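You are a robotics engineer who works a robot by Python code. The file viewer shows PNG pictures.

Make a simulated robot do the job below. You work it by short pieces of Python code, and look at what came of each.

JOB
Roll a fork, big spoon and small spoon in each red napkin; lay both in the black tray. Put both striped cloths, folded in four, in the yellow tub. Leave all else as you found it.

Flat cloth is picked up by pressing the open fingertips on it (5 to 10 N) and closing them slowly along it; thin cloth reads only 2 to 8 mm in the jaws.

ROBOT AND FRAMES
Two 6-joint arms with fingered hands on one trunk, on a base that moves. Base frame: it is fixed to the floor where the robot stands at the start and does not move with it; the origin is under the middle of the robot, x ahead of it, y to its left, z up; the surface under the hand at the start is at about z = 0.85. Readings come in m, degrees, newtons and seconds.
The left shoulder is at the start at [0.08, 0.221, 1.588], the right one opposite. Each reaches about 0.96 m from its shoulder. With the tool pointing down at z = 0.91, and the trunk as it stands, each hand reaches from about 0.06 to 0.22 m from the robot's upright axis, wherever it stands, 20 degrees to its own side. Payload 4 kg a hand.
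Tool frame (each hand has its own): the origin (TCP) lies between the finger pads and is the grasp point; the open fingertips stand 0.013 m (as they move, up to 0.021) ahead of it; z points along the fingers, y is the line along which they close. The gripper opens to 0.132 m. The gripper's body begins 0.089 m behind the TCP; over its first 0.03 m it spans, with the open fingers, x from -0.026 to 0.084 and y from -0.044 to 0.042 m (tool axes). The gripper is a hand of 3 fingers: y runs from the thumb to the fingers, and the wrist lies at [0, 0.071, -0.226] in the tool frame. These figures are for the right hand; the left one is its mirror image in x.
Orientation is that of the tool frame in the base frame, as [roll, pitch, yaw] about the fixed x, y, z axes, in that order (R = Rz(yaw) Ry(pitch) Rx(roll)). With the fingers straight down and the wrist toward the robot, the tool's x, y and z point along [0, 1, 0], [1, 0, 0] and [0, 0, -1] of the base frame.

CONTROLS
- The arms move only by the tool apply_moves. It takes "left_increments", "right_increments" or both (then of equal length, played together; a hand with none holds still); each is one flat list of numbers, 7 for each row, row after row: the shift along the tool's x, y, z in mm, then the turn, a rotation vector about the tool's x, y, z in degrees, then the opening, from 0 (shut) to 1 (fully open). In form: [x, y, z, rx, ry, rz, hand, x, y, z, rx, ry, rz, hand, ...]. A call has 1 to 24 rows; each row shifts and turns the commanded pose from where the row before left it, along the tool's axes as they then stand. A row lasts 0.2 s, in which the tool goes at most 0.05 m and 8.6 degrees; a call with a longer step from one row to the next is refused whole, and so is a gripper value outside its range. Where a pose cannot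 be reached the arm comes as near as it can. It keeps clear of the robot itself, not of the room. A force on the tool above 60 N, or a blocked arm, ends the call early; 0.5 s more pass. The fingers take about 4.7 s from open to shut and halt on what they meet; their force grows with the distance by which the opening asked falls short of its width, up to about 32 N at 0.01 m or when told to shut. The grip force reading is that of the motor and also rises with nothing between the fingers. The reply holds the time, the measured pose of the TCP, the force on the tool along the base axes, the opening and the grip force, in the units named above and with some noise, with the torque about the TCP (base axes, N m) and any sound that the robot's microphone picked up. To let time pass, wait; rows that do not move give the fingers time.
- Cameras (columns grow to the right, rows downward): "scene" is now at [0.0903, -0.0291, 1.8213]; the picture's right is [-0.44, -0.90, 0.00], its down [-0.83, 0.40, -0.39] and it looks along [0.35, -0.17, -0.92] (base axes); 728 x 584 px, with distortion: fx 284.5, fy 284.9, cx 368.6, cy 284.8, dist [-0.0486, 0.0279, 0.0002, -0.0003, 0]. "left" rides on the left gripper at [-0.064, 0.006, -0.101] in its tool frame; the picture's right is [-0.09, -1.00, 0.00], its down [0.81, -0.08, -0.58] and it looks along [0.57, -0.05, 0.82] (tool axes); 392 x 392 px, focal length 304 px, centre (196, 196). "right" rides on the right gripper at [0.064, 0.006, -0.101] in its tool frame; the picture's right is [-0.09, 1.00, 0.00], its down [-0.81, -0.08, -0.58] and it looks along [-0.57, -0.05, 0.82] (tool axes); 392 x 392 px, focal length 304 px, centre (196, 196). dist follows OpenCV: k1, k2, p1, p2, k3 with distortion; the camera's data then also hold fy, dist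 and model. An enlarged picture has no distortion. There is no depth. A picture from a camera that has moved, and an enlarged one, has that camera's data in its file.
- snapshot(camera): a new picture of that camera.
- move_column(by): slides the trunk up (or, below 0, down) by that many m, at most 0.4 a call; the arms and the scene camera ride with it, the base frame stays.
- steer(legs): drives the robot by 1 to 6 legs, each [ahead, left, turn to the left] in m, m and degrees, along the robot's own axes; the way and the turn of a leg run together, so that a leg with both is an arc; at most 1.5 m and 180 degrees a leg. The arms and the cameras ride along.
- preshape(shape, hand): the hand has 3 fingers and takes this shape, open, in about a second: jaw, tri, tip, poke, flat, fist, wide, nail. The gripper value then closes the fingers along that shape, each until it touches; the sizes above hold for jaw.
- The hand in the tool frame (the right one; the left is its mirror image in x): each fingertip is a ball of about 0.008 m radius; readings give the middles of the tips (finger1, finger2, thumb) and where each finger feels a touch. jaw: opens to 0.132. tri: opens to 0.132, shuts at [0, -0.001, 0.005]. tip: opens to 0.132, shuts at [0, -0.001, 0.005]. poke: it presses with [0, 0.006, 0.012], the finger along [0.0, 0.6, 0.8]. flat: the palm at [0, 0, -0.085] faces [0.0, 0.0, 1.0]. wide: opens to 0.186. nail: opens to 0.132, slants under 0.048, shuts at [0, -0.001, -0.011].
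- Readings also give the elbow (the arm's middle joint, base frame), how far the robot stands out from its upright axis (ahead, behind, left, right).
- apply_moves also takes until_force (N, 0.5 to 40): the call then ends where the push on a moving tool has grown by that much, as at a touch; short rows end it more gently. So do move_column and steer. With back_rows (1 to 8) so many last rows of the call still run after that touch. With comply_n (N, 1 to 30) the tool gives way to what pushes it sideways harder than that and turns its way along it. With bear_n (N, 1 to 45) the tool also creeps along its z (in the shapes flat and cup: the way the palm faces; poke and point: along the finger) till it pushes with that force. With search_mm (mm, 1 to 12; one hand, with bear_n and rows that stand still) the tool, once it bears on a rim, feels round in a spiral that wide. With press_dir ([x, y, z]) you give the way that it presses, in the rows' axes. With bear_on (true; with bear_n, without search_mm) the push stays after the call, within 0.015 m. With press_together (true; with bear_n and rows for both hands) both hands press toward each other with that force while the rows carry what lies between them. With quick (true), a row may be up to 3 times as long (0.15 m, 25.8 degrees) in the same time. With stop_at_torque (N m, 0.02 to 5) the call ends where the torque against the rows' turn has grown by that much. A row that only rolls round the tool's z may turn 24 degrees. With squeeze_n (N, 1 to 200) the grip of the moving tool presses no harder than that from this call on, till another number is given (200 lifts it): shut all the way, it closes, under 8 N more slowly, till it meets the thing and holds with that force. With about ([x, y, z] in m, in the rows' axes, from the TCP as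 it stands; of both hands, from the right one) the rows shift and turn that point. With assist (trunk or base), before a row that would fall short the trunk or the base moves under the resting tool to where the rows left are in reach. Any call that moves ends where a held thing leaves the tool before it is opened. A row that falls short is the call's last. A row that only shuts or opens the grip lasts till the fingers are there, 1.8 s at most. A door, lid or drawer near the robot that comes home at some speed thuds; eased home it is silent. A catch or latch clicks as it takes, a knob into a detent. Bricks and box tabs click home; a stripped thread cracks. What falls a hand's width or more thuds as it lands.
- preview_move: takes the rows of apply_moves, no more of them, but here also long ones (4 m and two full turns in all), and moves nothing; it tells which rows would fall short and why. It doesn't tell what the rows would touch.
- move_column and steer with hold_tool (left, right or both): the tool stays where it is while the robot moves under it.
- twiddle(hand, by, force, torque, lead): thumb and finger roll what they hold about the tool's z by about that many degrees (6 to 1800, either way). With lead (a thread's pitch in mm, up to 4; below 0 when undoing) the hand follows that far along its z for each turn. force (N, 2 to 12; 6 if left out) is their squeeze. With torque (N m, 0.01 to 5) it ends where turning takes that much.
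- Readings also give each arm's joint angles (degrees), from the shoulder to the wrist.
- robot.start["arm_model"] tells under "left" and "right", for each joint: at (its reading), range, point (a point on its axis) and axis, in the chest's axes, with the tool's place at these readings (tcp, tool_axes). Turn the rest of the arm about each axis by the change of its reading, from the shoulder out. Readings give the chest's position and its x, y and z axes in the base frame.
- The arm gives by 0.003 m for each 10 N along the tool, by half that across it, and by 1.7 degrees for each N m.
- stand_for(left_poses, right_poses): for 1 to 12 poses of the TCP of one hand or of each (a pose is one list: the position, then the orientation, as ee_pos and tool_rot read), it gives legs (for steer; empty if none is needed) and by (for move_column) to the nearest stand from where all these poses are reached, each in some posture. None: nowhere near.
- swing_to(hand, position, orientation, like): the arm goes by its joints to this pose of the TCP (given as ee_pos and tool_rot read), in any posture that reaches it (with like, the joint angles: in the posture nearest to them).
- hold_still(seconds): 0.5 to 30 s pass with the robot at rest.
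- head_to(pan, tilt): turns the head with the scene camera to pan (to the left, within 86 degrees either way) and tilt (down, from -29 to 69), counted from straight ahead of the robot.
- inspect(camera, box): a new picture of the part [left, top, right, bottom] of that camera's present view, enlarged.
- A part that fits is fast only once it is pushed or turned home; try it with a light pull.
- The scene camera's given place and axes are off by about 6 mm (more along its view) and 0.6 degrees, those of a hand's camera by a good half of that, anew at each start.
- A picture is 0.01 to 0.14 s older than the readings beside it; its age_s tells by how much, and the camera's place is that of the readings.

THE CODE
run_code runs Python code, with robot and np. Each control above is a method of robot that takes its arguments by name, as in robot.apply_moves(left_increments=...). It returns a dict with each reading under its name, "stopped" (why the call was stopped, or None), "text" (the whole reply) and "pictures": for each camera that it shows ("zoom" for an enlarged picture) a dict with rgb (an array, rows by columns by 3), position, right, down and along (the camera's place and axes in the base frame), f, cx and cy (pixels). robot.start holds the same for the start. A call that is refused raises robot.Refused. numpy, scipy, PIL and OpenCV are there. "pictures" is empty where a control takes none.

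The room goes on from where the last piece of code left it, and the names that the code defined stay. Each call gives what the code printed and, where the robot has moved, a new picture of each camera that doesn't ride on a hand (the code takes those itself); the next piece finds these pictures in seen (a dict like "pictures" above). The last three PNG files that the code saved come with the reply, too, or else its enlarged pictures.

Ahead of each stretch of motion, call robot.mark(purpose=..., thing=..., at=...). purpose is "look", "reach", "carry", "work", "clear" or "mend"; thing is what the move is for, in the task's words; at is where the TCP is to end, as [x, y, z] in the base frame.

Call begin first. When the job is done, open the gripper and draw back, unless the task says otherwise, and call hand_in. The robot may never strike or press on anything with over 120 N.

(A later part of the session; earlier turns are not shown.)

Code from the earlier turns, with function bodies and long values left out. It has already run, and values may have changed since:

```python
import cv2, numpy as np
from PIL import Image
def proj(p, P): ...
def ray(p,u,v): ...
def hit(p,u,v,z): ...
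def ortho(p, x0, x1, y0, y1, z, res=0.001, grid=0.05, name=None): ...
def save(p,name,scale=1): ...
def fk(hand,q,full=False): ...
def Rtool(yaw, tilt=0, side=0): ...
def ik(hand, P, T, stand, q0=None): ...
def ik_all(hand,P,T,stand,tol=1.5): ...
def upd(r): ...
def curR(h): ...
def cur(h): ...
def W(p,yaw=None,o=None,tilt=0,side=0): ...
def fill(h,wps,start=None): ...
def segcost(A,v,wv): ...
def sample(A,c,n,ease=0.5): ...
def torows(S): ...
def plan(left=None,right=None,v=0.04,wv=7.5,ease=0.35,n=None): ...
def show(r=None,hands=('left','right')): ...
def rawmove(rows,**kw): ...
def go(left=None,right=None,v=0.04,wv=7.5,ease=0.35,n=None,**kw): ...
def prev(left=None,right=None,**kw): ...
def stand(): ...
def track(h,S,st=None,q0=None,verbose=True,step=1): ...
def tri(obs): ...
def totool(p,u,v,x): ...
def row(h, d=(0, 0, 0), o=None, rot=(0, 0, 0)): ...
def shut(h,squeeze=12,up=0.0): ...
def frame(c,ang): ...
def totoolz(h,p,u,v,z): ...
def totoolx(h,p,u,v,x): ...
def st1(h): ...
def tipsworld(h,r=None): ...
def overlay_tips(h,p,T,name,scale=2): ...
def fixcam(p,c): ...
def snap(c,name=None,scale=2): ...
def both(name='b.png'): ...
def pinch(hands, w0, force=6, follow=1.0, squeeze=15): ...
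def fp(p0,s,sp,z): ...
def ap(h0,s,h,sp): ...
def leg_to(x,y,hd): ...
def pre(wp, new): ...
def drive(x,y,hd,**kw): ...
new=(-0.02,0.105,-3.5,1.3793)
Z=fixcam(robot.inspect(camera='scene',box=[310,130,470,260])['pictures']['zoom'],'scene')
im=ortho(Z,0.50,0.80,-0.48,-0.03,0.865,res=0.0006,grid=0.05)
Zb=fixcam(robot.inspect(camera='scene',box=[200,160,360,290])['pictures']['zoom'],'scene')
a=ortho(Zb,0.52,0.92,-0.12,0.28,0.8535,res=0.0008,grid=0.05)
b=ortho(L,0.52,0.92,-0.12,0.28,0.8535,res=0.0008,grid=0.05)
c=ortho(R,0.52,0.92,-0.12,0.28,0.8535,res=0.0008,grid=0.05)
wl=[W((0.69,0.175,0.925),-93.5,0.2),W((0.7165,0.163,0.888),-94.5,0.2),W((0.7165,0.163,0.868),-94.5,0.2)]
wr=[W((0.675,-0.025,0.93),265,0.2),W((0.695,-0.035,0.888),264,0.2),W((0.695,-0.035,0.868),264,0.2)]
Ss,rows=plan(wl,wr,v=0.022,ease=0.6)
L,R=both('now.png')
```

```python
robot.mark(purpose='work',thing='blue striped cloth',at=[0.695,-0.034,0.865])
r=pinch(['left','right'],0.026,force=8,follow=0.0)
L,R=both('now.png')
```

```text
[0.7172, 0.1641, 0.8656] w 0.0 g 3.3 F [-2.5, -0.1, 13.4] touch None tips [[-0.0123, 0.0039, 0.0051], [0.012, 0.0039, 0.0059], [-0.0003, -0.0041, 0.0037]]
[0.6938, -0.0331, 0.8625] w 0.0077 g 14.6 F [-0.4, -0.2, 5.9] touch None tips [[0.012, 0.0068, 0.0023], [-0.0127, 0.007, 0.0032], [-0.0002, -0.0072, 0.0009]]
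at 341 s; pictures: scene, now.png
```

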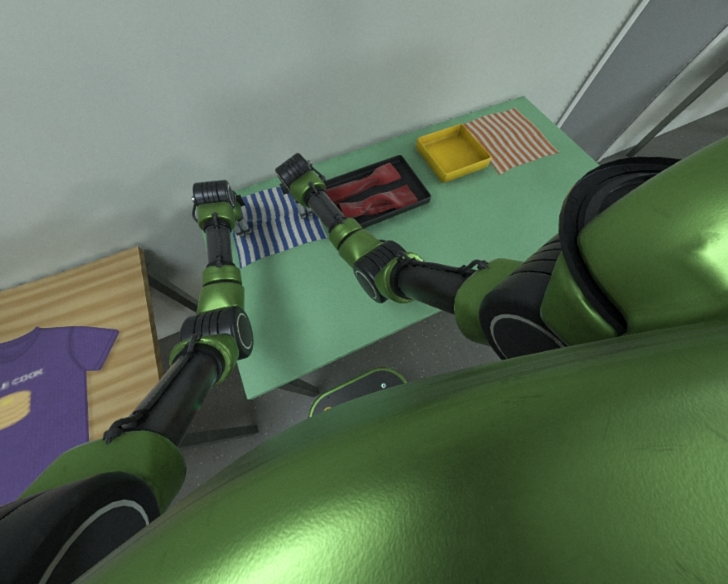

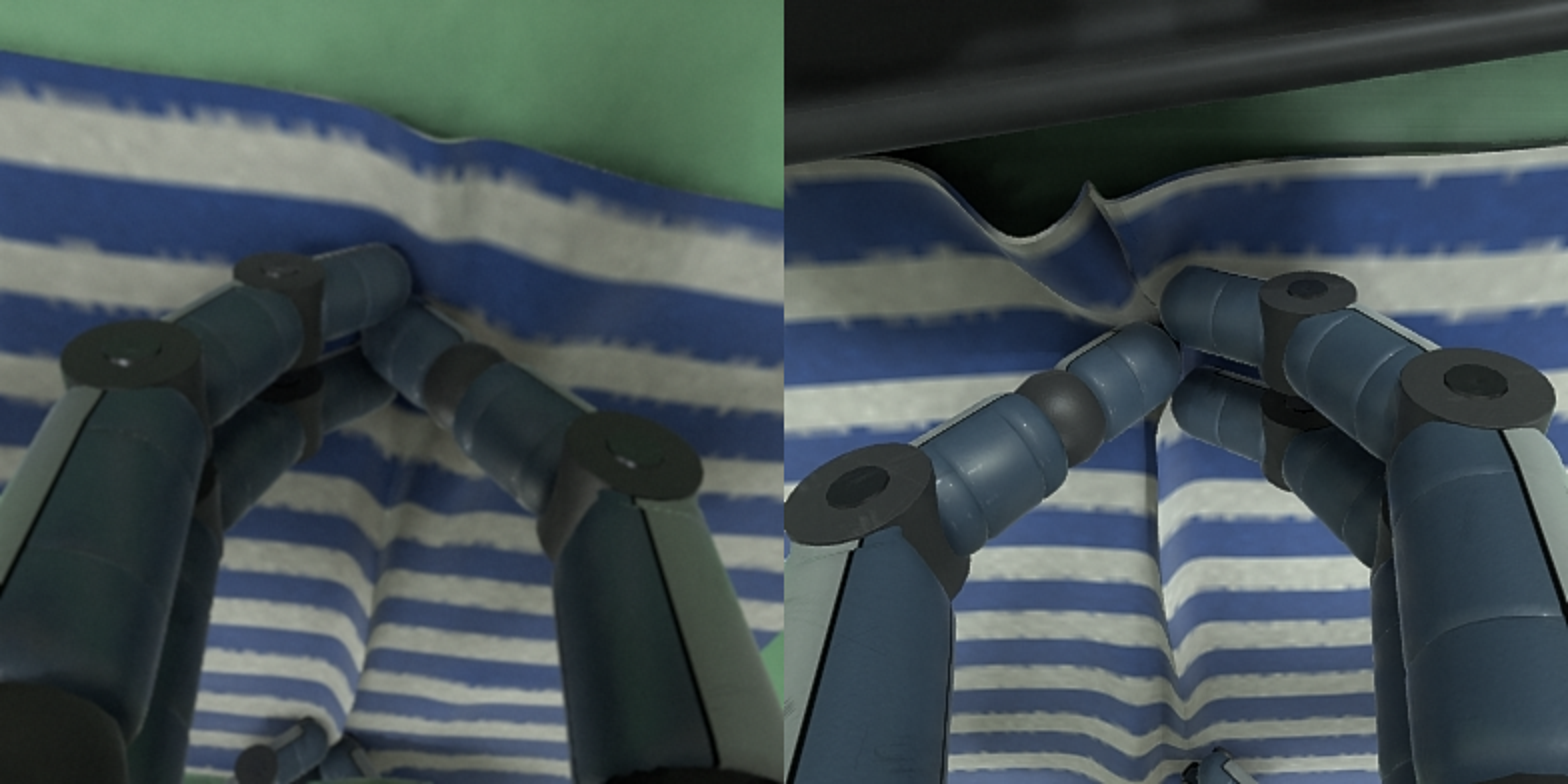

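```python
Zb2=fixcam(robot.inspect(camera='scene',box=[200,160,360,290])['pictures']['zoom'],'scene')
a=ortho(Zb,0.52,0.92,-0.12,0.28,0.8535,res=0.0006,grid=0.05)
b=ortho(Zb2,0.52,0.92,-0.12,0.28,0.8535,res=0.0006,grid=0.05)
Image.fromarray(np.hstack([a,b])).save('o.png')
c=ortho(L,0.58,0.86,-0.10,0.26,0.8535,res=0.0005,grid=0.02)
d=ortho(R,0.58,0.86,-0.10,0.26,0.8535,res=0.0005,grid=0.02)
Image.fromarray(np.hstack([c,d])).save('t.png')
```

```text
at 341 s; pictures: o.png, t.png
```

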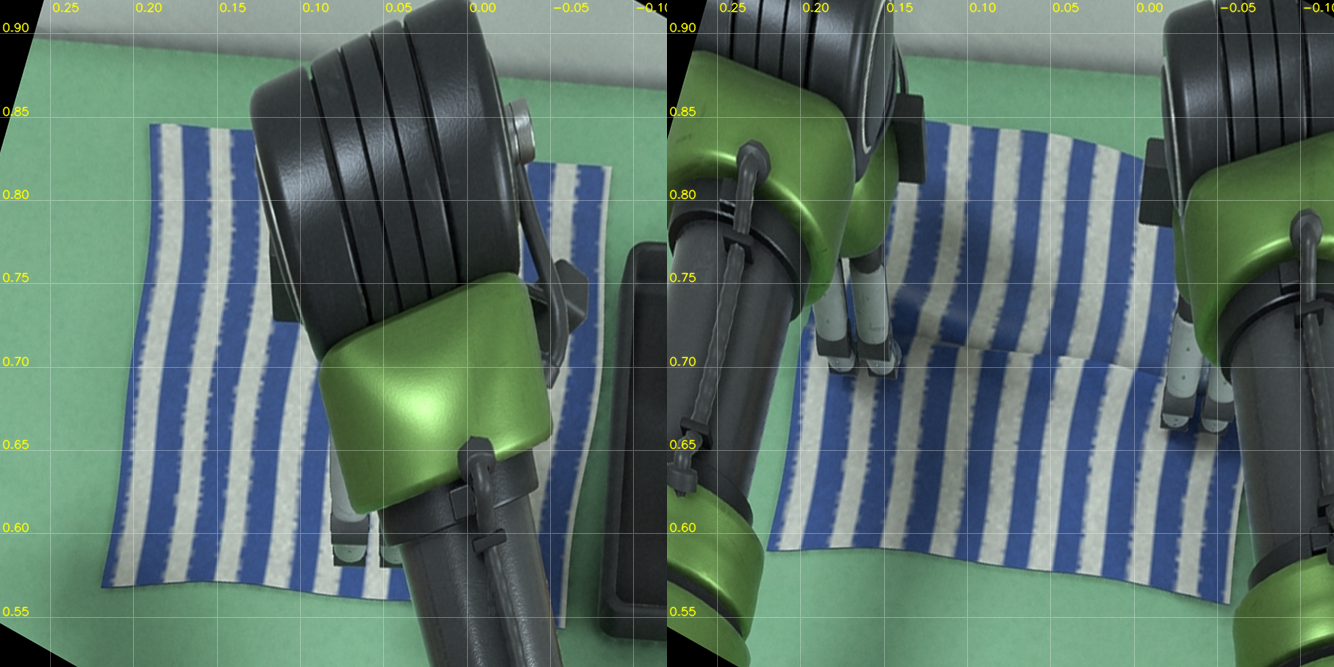

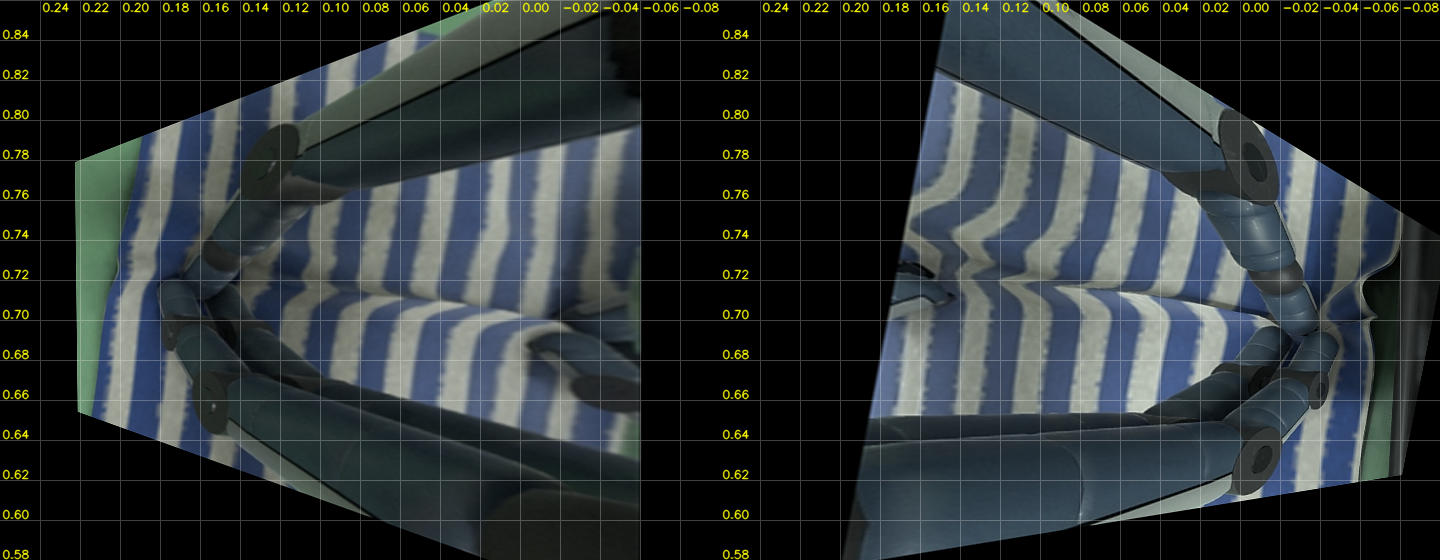

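```python
robot.mark(purpose='mend',thing='blue striped cloth',at=[0.730,0.164,0.867])
r=go(left=[W((0.718,0.164,0.878),-94.5,0.03),W((0.724,0.164,0.886),-94.5,0.2,1),W((0.730,0.164,0.882),-94.5,0.28,1.5),W((0.7305,0.164,0.868),-94.5,0.28,1.5)],v=0.005,ease=0.3); st1('left')
L=snap('left','l0.png')
r=pinch(['left'],0.037,force=8,follow=0.0)
L,R=both('now.png')
```

```text
[0.7302, 0.1638, 0.8654] w 0.0372 g 0.1 F [0.0, 0.7, 7.8] touch None tips [[-0.0124, 0.0268, 0.005], [0.0118, 0.0269, 0.0051], [-0.0008, -0.0252, 0.0041]]
[0.7293, 0.1639, 0.8628] w 0.0087 g 14.5 F [-1.8, -0.1, 8.2] touch None tips [[-0.0119, 0.0085, 0.0031], [0.0127, 0.0082, 0.0029], [0.0002, -0.0066, 0.0011]]
at 349 s; pictures: scene, l0.png, now.png
```

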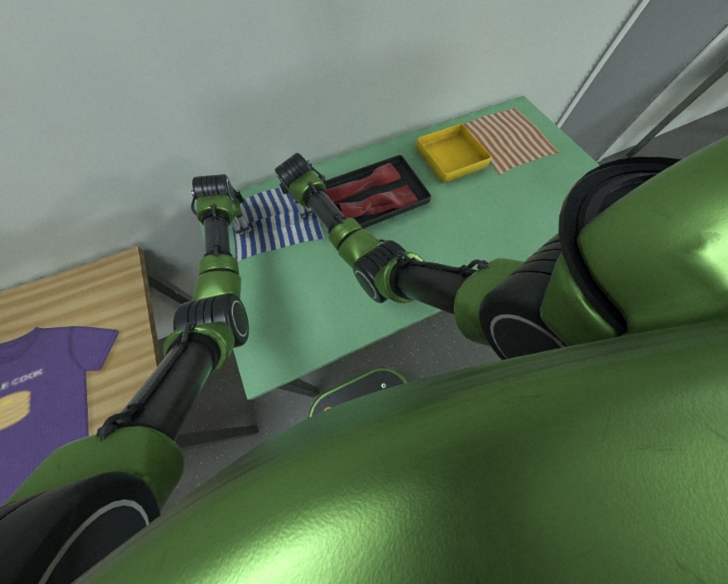

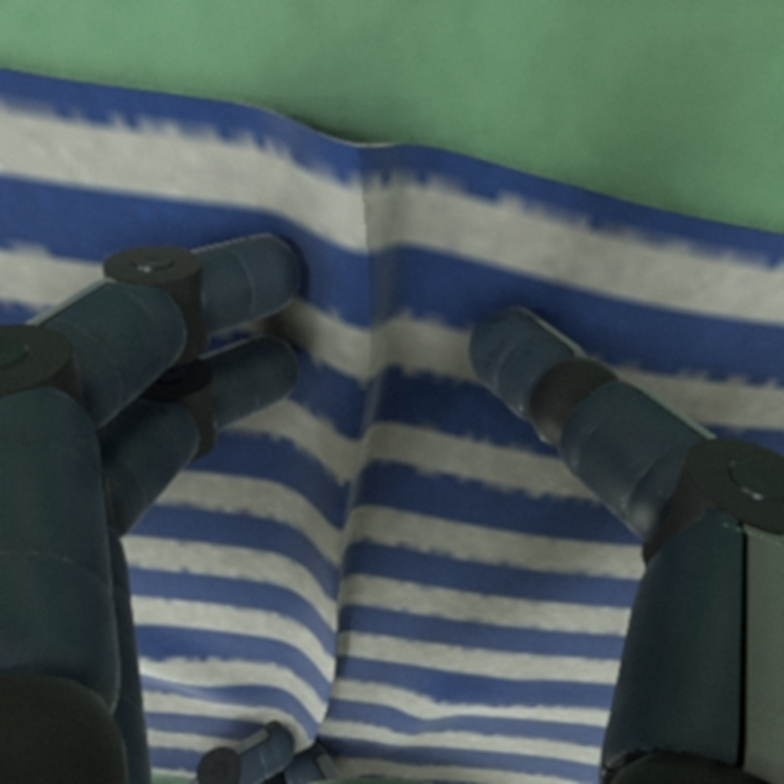

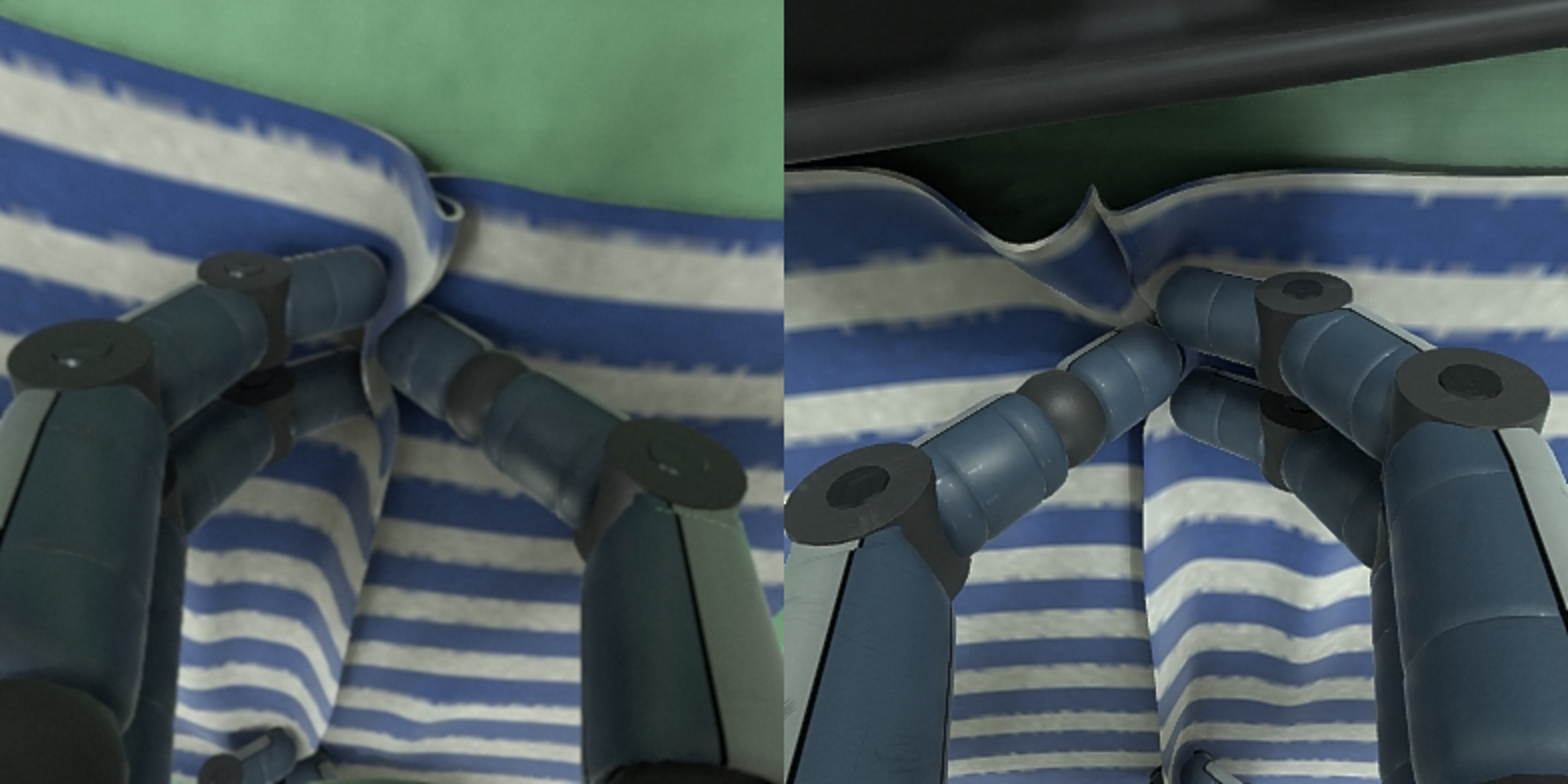

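```python
Zb3=fixcam(robot.inspect(camera='scene',box=[200,160,360,290])['pictures']['zoom'],'scene')
b=ortho(Zb3,0.52,0.92,-0.12,0.28,0.8535,res=0.0006,grid=0.05,name='o.png')
robot.mark(purpose='work',thing='blue striped cloth',at=[0.694,-0.033,0.965])
r=upd(robot.move_column(by=0.10)); show(); st1('left'); st1('right')
L,R=both('now.png')
Z=fixcam(robot.inspect(camera='scene',box=[200,170,360,300])['pictures']['zoom'],'scene'); save(Z,'z.png',1)
```

```text
t 350.4 stopped: None | base [-0.0181, 0.1018, -3.4] chest z 1.48
  left [0.7296 0.1635 0.9579] [-94.4   1.7  -0.3] w 0.0062 g 14.2 F [-0.1, -0.6, 0.2] q [-10.9, 37.9, 0.0, 55.2, -8.0, -55.3, -167.6]
  right [ 0.6956 -0.0334  0.9577] [264.1   0.1   0.1] w 0.0074 g 15.0 F [-0.3, 0.2, 0.4] q [-13.1, 33.0, 0.0, 63.3, -11.7, -57.7, -161.8]
[0.7296, 0.1635, 0.9579] w 0.0062 g 14.2 F [-0.1, -0.6, 0.2] touch None tips [[-0.0122, 0.0076, 0.0022], [0.0116, 0.0075, 0.0038], [0.0002, -0.0066, 0.0011]]
[0.6956, -0.0334, 0.9577] w 0.0074 g 15.0 F [-0.3, 0.2, 0.4] touch None tips [[0.0116, 0.0063, 0.0022], [-0.0127, 0.007, 0.0032], [0.0004, -0.0062, 0.0007]]
at 351 s; pictures: scene, o.png, now.png, z.png
```

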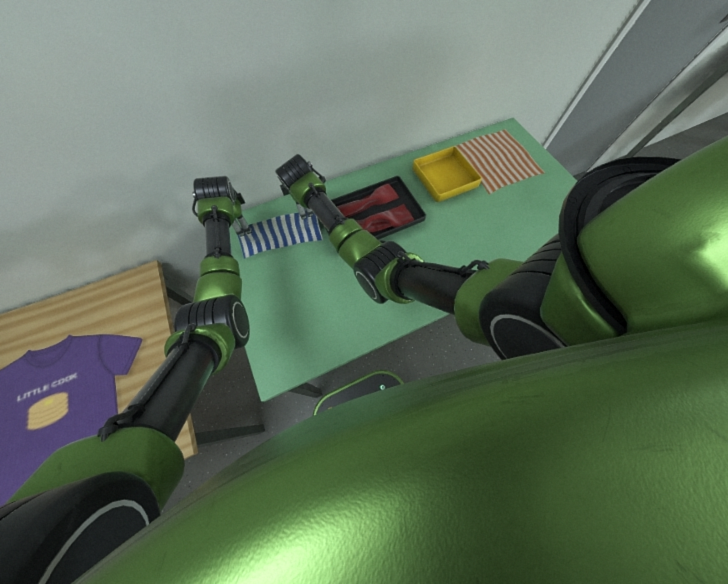

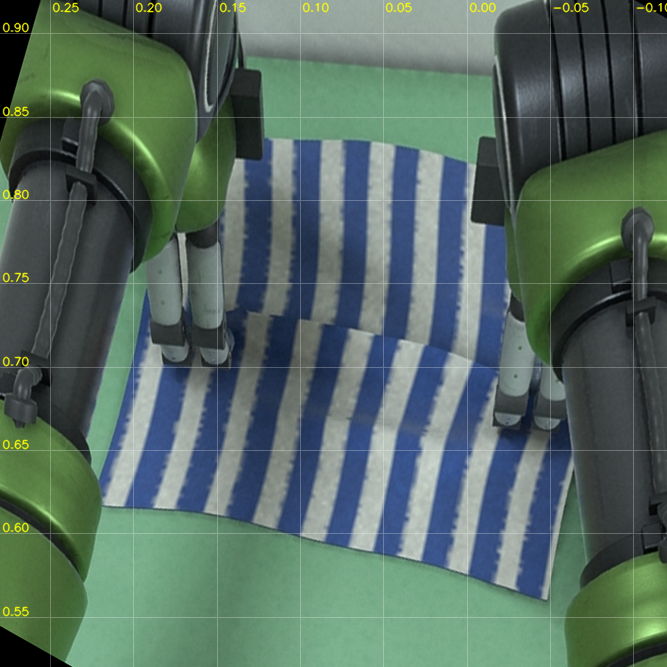

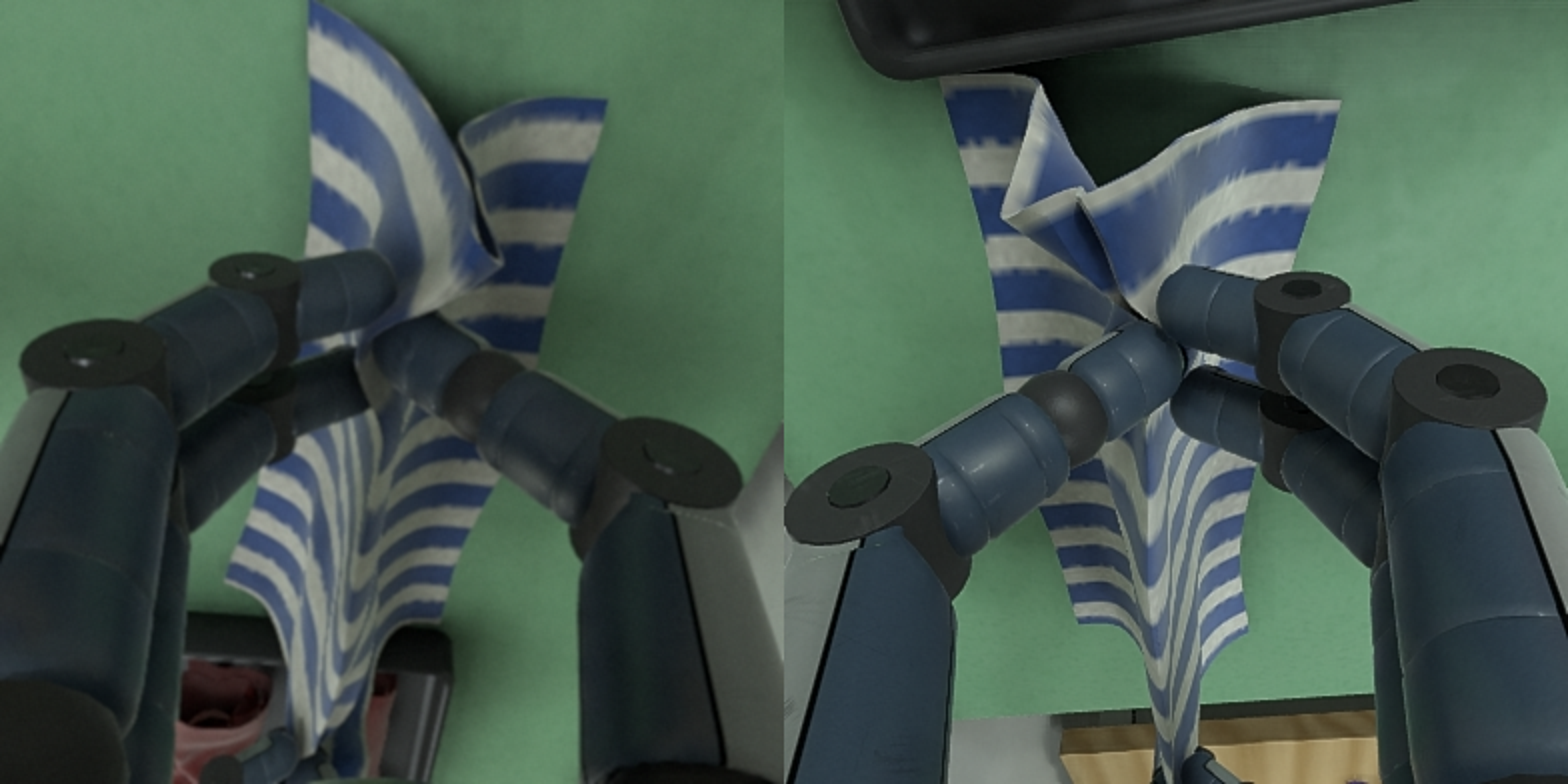

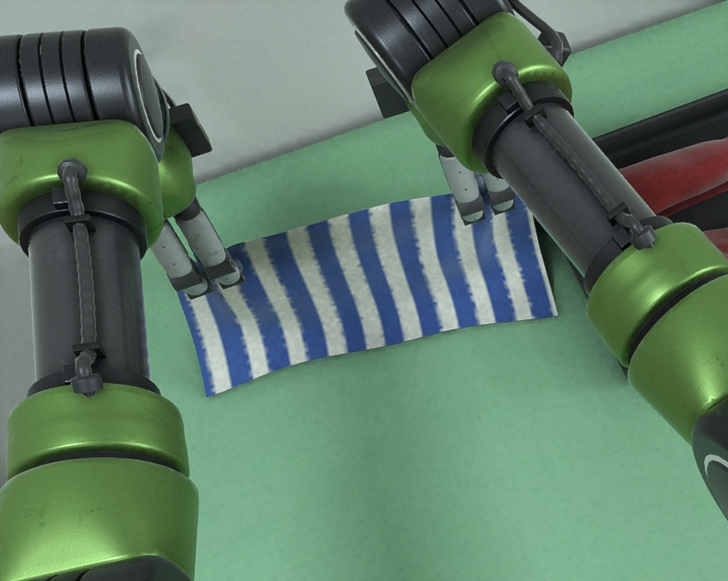

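```python
def pair(c,ang,sep,z,yawoff=0,o=0,tilt=0):
    # c: middle between the hands; ang: direction from the left to the right hand
    u_=np.array([np.cos(np.radians(ang)),np.sin(np.radians(ang))]); c=np.array(c)
    return W((*(c-u_*sep/2),z),ang+yawoff,o,tilt), W((*(c+u_*sep/2),z),ang+360-yawoff,o,tilt)
l,r_=cur('left'),cur('right'); sep=np.linalg.norm(l[:2]-r_[:2]); print(sep,np.degrees(np.arctan2(*(r_[:2]-l[:2])[::-1])))
P=[pair((0.70,0.070),-97.5,0.2008,0.992,1.5),pair((0.665,0.085),-95,0.2012,1.012,0.5,tilt=-4)]
Ss,rows=plan([p[0] for p in P],[p[1] for p in P],v=0.011)
for h in Ss:
    w_,Q=track(h,Ss[h],verbose=False); print(h,len(Q),round(w_,1),Q.min(0).round(),Q.max(0).round())
robot.mark(purpose='work',thing='blue striped cloth',at=[0.44,0.012,0.877])
r=rawmove(rows); show()
L,R=both('now.png')
Z=fixcam(robot.inspect(camera='scene',box=[200,170,360,300])['pictures']['zoom'],'scene'); save(Z,'z.png',1)
```

```text
0.1998139384527516 -99.79702305320241
left 9 0.0 [ -11.   25.    0.   53.   -8.  -66. -171.] [ -10.   39.    0.   85.   -6.  -54. -168.]
right 9 0.0 [ -16.   26.    0.   61.  -14.  -67. -161.] [ -13.   34.    0.   83.  -12.  -57. -159.]
t 352.7 stopped: None | base [-0.0181, 0.1018, -3.4] chest z 1.4801
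  left [0.6727 0.1858 1.0135] [-94.3  -3.7   0.2] w 0.0062 g 15.6 F [0.0, -1.5, -0.2] q [-10.3, 24.4, 0.0, 85.7, -7.1, -66.8, -170.1]
  right [ 0.6551 -0.0147  1.0132] [264.3  -4.2   0.2] w 0.0074 g 15.1 F [-0.4, 0.6, 0.4] q [-16.3, 25.3, 0.0, 84.1, -14.0, -67.2, -161.2]
at 353 s; pictures: scene, now.png, z.png
```

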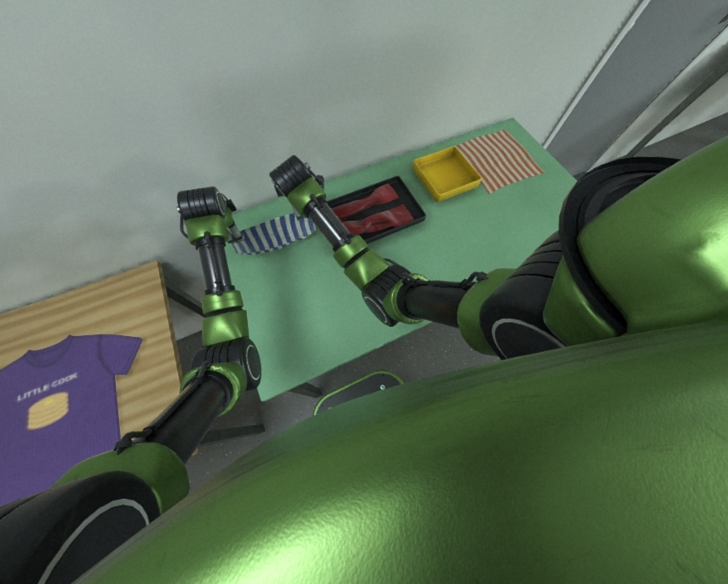

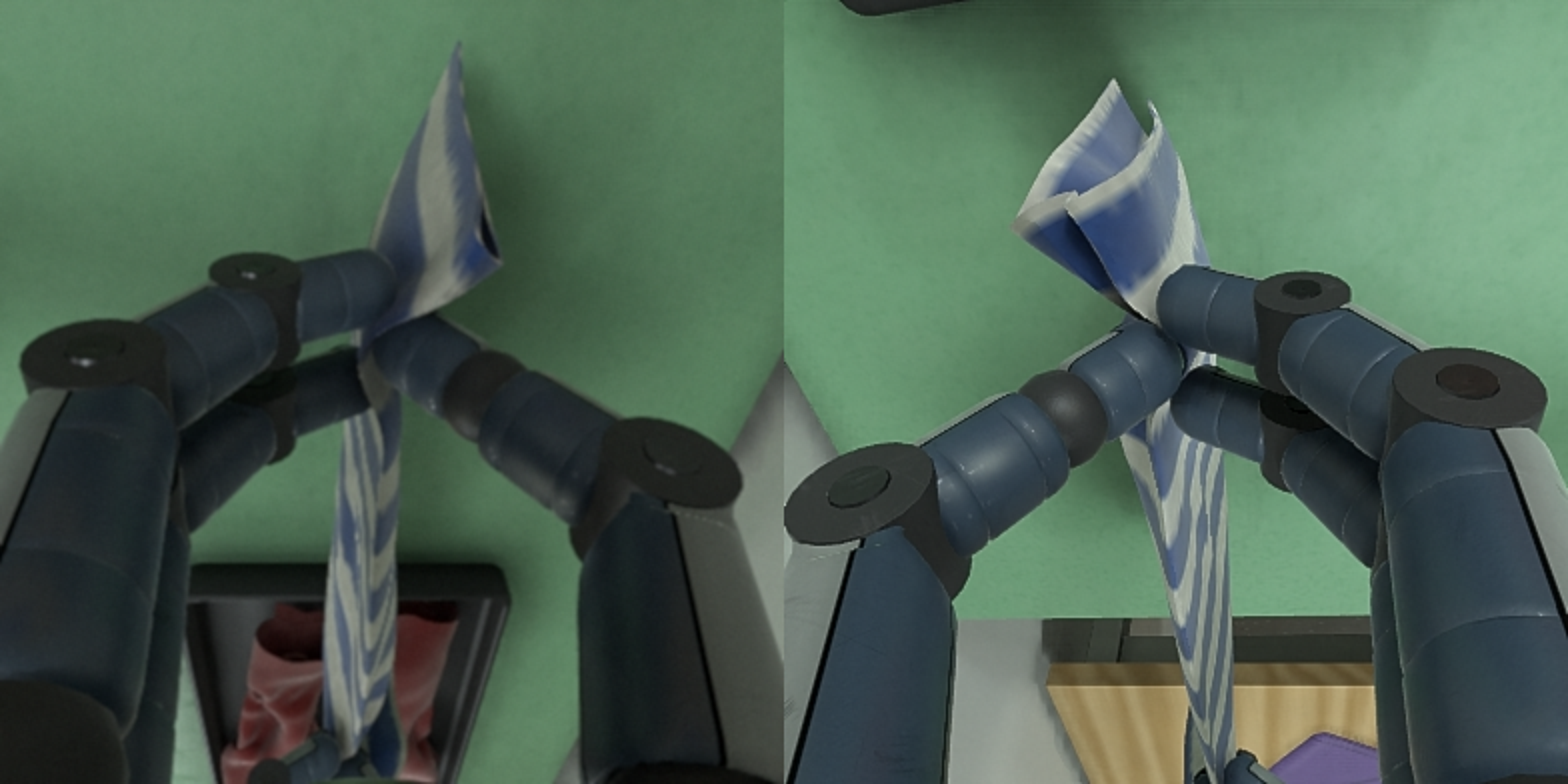

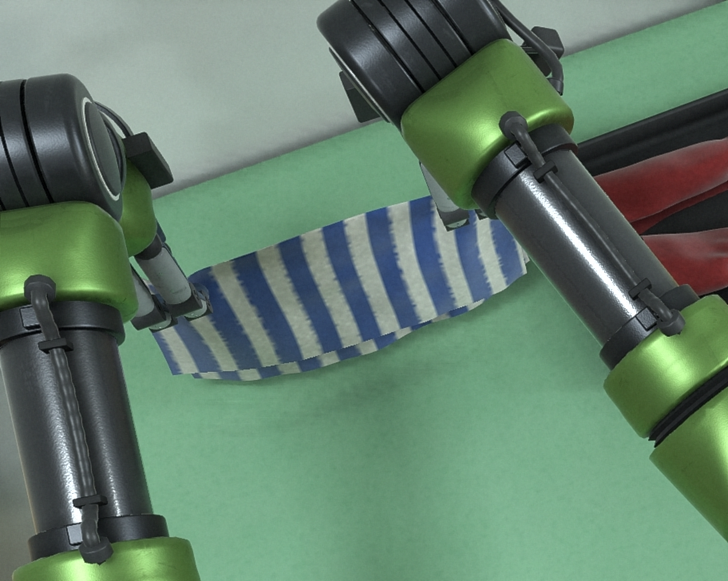

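```python
P=[pair((0.62,0.098),-94,0.2014,0.99,0,tilt=-8),pair((0.57,0.106),-94,0.2014,0.962,0,tilt=-14),pair((0.51,0.112),-94,0.2014,0.918,0,tilt=-22),pair((0.47,0.115),-94,0.2014,0.890,0,tilt=-26),pair((0.44,0.117),-94,0.2014,0.878,0,tilt=-27)]
Ss,rows=plan([p[0] for p in P],[p[1] for p in P],v=0.0125,ease=0.35)
for h in Ss:
    w_,Q=track(h,Ss[h],verbose=False); print(h,len(Q),round(w_,1),Q.min(0).round(),Q.max(0).round())
r=rawmove(rows); show()
L,R=both('now.png')
Z=fixcam(robot.inspect(camera='scene',box=[220,220,380,350])['pictures']['zoom'],'scene'); save(Z,'z.png',1)
```

```text
left 23 0.0 [ -20.  -23.    0.   85.  -45.  -66. -170.] [ -10.   25.    0.  107.   -7.  -25. -130.]
right 23 0.0 [ -39.  -17.    0.   83.  -60.  -67. -161.] [ -16.   25.    0.  103.  -14.  -41. -110.]
t 359.1 stopped: None | base [-0.0181, 0.1018, -3.4] chest z 1.4801
  left [0.4487 0.2188 0.8766] [-94.1 -27.1  -0. ] w 0.005 g 15.0 F [-0.7, -2.3, 0.0] q [-19.6, -23.0, 0.0, 106.8, -45.7, -24.8, -129.4]
  right [0.4325 0.0166 0.878 ] [266.  -26.9  -0.1] w 0.0071 g 15.1 F [0.2, 0.6, 1.6] q [-38.0, -17.1, 0.0, 102.9, -59.5, -41.4, -111.0]
at 359 s; pictures: scene, now.png, z.png
```

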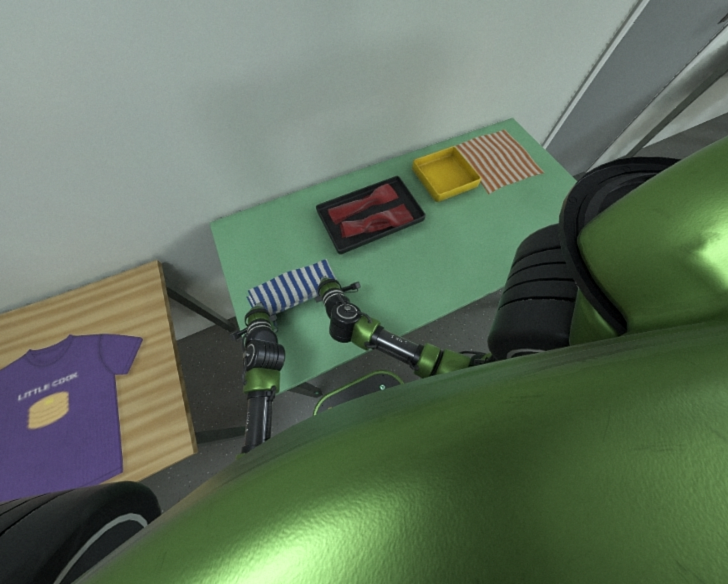

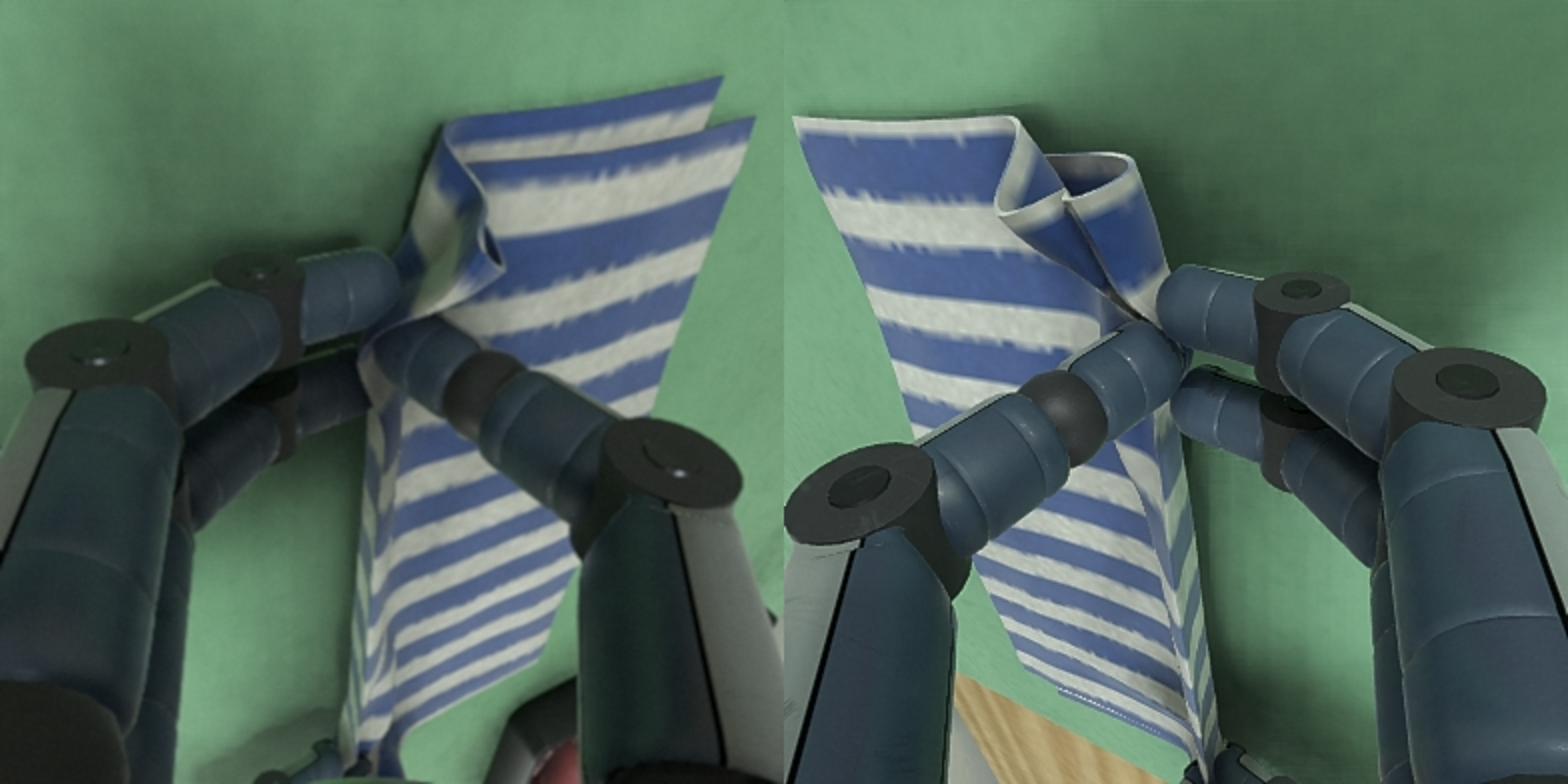

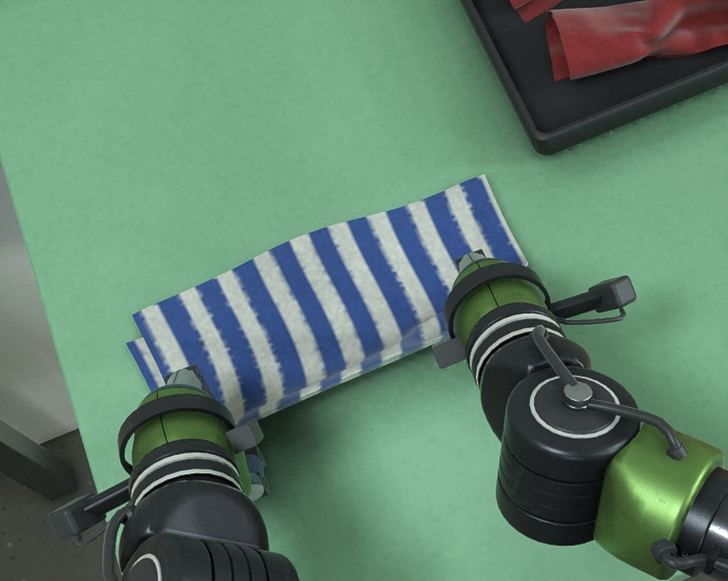

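```python
P=[pair((0.43,0.1177),-94,0.2016,0.8745,0,0,-21),pair((0.42,0.1184),-94,0.2016,0.8735,0,0.07,-17),pair((0.405,0.1194),-94,0.2016,0.8735,0,0.15,-13),pair((0.385,0.1208),-94,0.2016,0.8745,0,0.2,-10),pair((0.365,0.122),-94,0.2016,0.895,0,0.22,-6)]
Ss,rows=plan([p[0] for p in P],[p[1] for p in P],v=0.007,wv=3,ease=0.3)
for h in Ss:
    w_,Q=track(h,Ss[h],verbose=False); print(h,len(Q),round(w_,1),Q.min(0).round(),Q.max(0).round())
robot.mark(purpose='clear',thing='blue striped cloth',at=[0.358,0.02,0.895])
r=rawmove(rows); show()
L,R=both('now.png')
Z=fixcam(robot.inspect(camera='scene',box=[220,220,380,350])['pictures']['zoom'],'scene'); save(Z,'z.png',1)
ortho(Z,0.33,0.63,-0.08,0.32,0.857,res=0.0005,grid=0.05,name='o.png');
```

```text
left 14 0.0 [ -20.  -25.    0.  107.  -45.  -51. -155.] [ -19.  -22.    0.  119.  -18.  -24. -130.]
right 14 0.0 [ -39.  -18.    0.  103.  -60.  -62. -134.] [ -37.  -16.    0.  114.  -31.  -42. -110.]
t 362.2 stopped: None | base [-0.0181, 0.1018, -3.4] chest z 1.48
  left [0.371  0.2229 0.8942] [-94.1  -6.1  -0. ] w 0.0279 g 0.1 F [0.1, 0.0, 0.1] q [-20.6, -25.2, 0.0, 119.3, -18.5, -51.3, -154.1]
  right [0.3573 0.0215 0.8949] [266.   -6.1  -0.3] w 0.0279 g 0.1 F [-0.2, -0.6, 0.4] q [-38.4, -18.7, 0.0, 114.9, -30.9, -60.9, -134.5]
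at 362 s; pictures: scene, now.png, z.png, o.png
```

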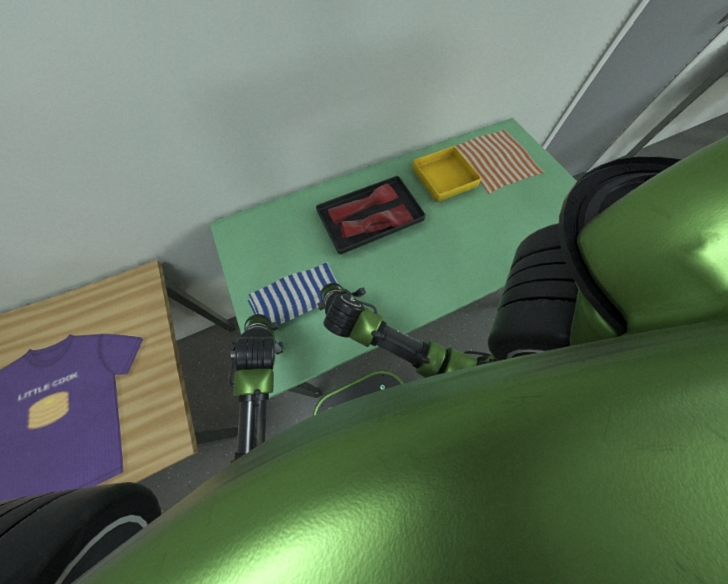

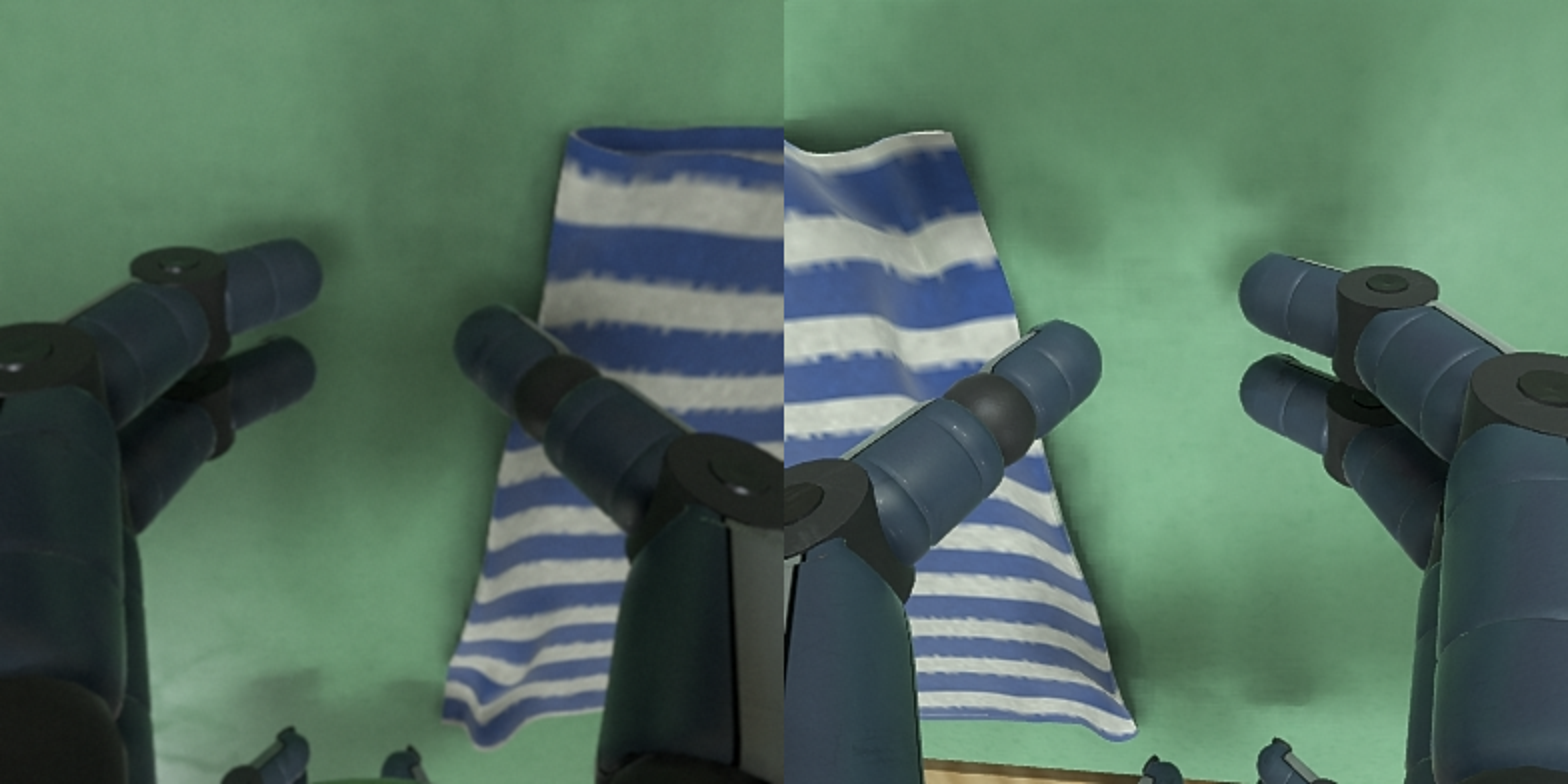

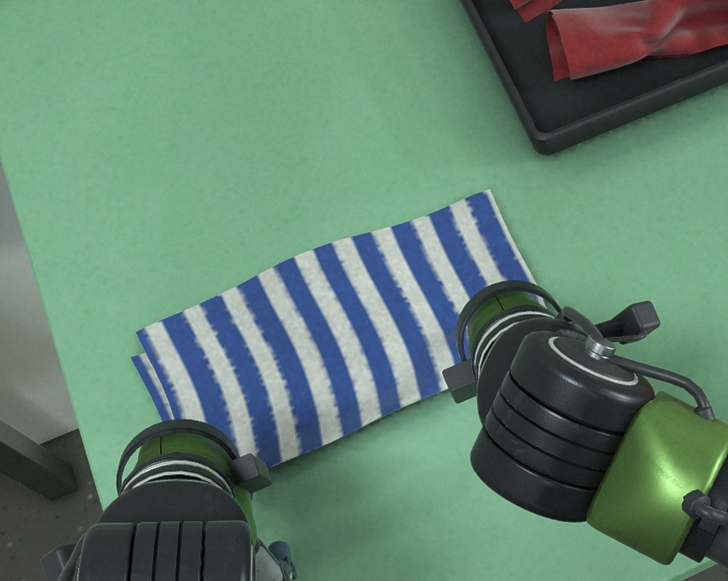

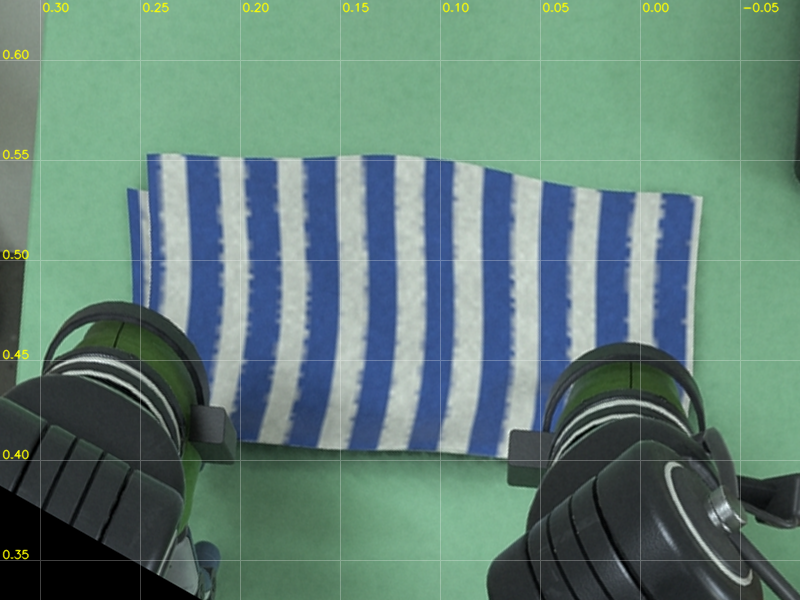

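```python
c=ortho(L,0.36,0.56,-0.06,0.30,0.857,res=0.0005,grid=0.02)
d=ortho(R,0.36,0.56,-0.06,0.30,0.857,res=0.0005,grid=0.02)
Image.fromarray(np.hstack([c,d])).save('t.png')
wl=[W((0.42,0.19,0.925),-65,0.3,0),W((0.475,0.122,0.915),-15,0.34,1),W((0.482,0.111,0.895),-3,0.34,1.5)]
wr=[W((0.39,-0.02,0.93),266,0.25,-2),W((0.46,-0.10,0.965),264,0.27,0),W((0.48,-0.115,0.97),263,0.27,0)]
Ss,rows=plan(wl,wr,v=0.02,wv=7)
for h in Ss:
    w_,Q=track(h,Ss[h],verbose=False); print(h,len(Q),round(w_,1),Q.min(0).round(),Q.max(0).round())
prev(wl,wr,v=0.02,wv=7);
for wp in [W((0.482,0.111,0.87),-3,0,1.5),W((0.482,0.111,0.92),-3,0,1.5),W((0.482,0.111,0.97),-3,0,1.5),W((0.482,0.111,0.97),-3,0,10),W((0.482,0.111,1.02),-3,0,15),W((0.482,0.111,1.02),-15,0,5),W((0.50,0.2,1.02),-3,0,10),W((0.55,0.25,1.05),-3,0,5)]:
    track('left',[wp],q0=[0,20,0,70,-30,-70,-110])
```

```text
left 16 0.0 [ -31.  -25.    0.   79.  -40. -113. -155.] [-20.  16.   0. 119. -18. -51. -68.]
right 16 0.0 [ -39.  -19.    0.  113.  -31.  -72. -170.] [  -6.   -2.    0.  119.   -7.  -61. -134.]
15 rows: every row is in reach
left fingertips at the last pose, as now bent (base frame): [[0.47, 0.089, 0.891], [0.494, 0.087, 0.891], [0.484, 0.133, 0.891]]
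right fingertips at the last pose, as now bent (base frame): [[0.456, -0.124, 0.965], [0.46, -0.1, 0.965], [0.503, -0.118, 0.966]]
[ 0.482  0.111  0.87  -3.     1.5    0.   ] [ -30.   16.   74.  -34. -109.  -65.] 0.0
[ 0.482  0.111  0.92  -3.     1.5    0.   ] [ -30.   16.   83.  -36. -115.  -71.] 2.0
[ 0.482  0.111  0.97  -3.     1.5    0.   ] [ -30.   13.   94.  -38. -115.  -77.] 23.5
[ 0.482  0.111  0.97  -3.    10.     0.   ] [ -26.   12.   97.  -30. -115.  -76.] 15.2
[ 0.482  0.111  1.02  -3.    15.     0.   ] [ -24.   10.  107.  -26. -115.  -80.] 31.7
[  0.482   0.111   1.02  -15.      5.      0.   ] [ -29.   14.  103.  -39. -115.  -92.] 20.4
[ 0.5   0.2   1.02 -3.   10.    0.  ] [ -15.   10.  107.  -33. -115.  -92.] 21.6
[ 0.55  0.25  1.05 -3.    5.    0.  ] [ -11.   19.  101.  -40. -115. -100.] 15.9
at 362 s; pictures: scene, t.png
```

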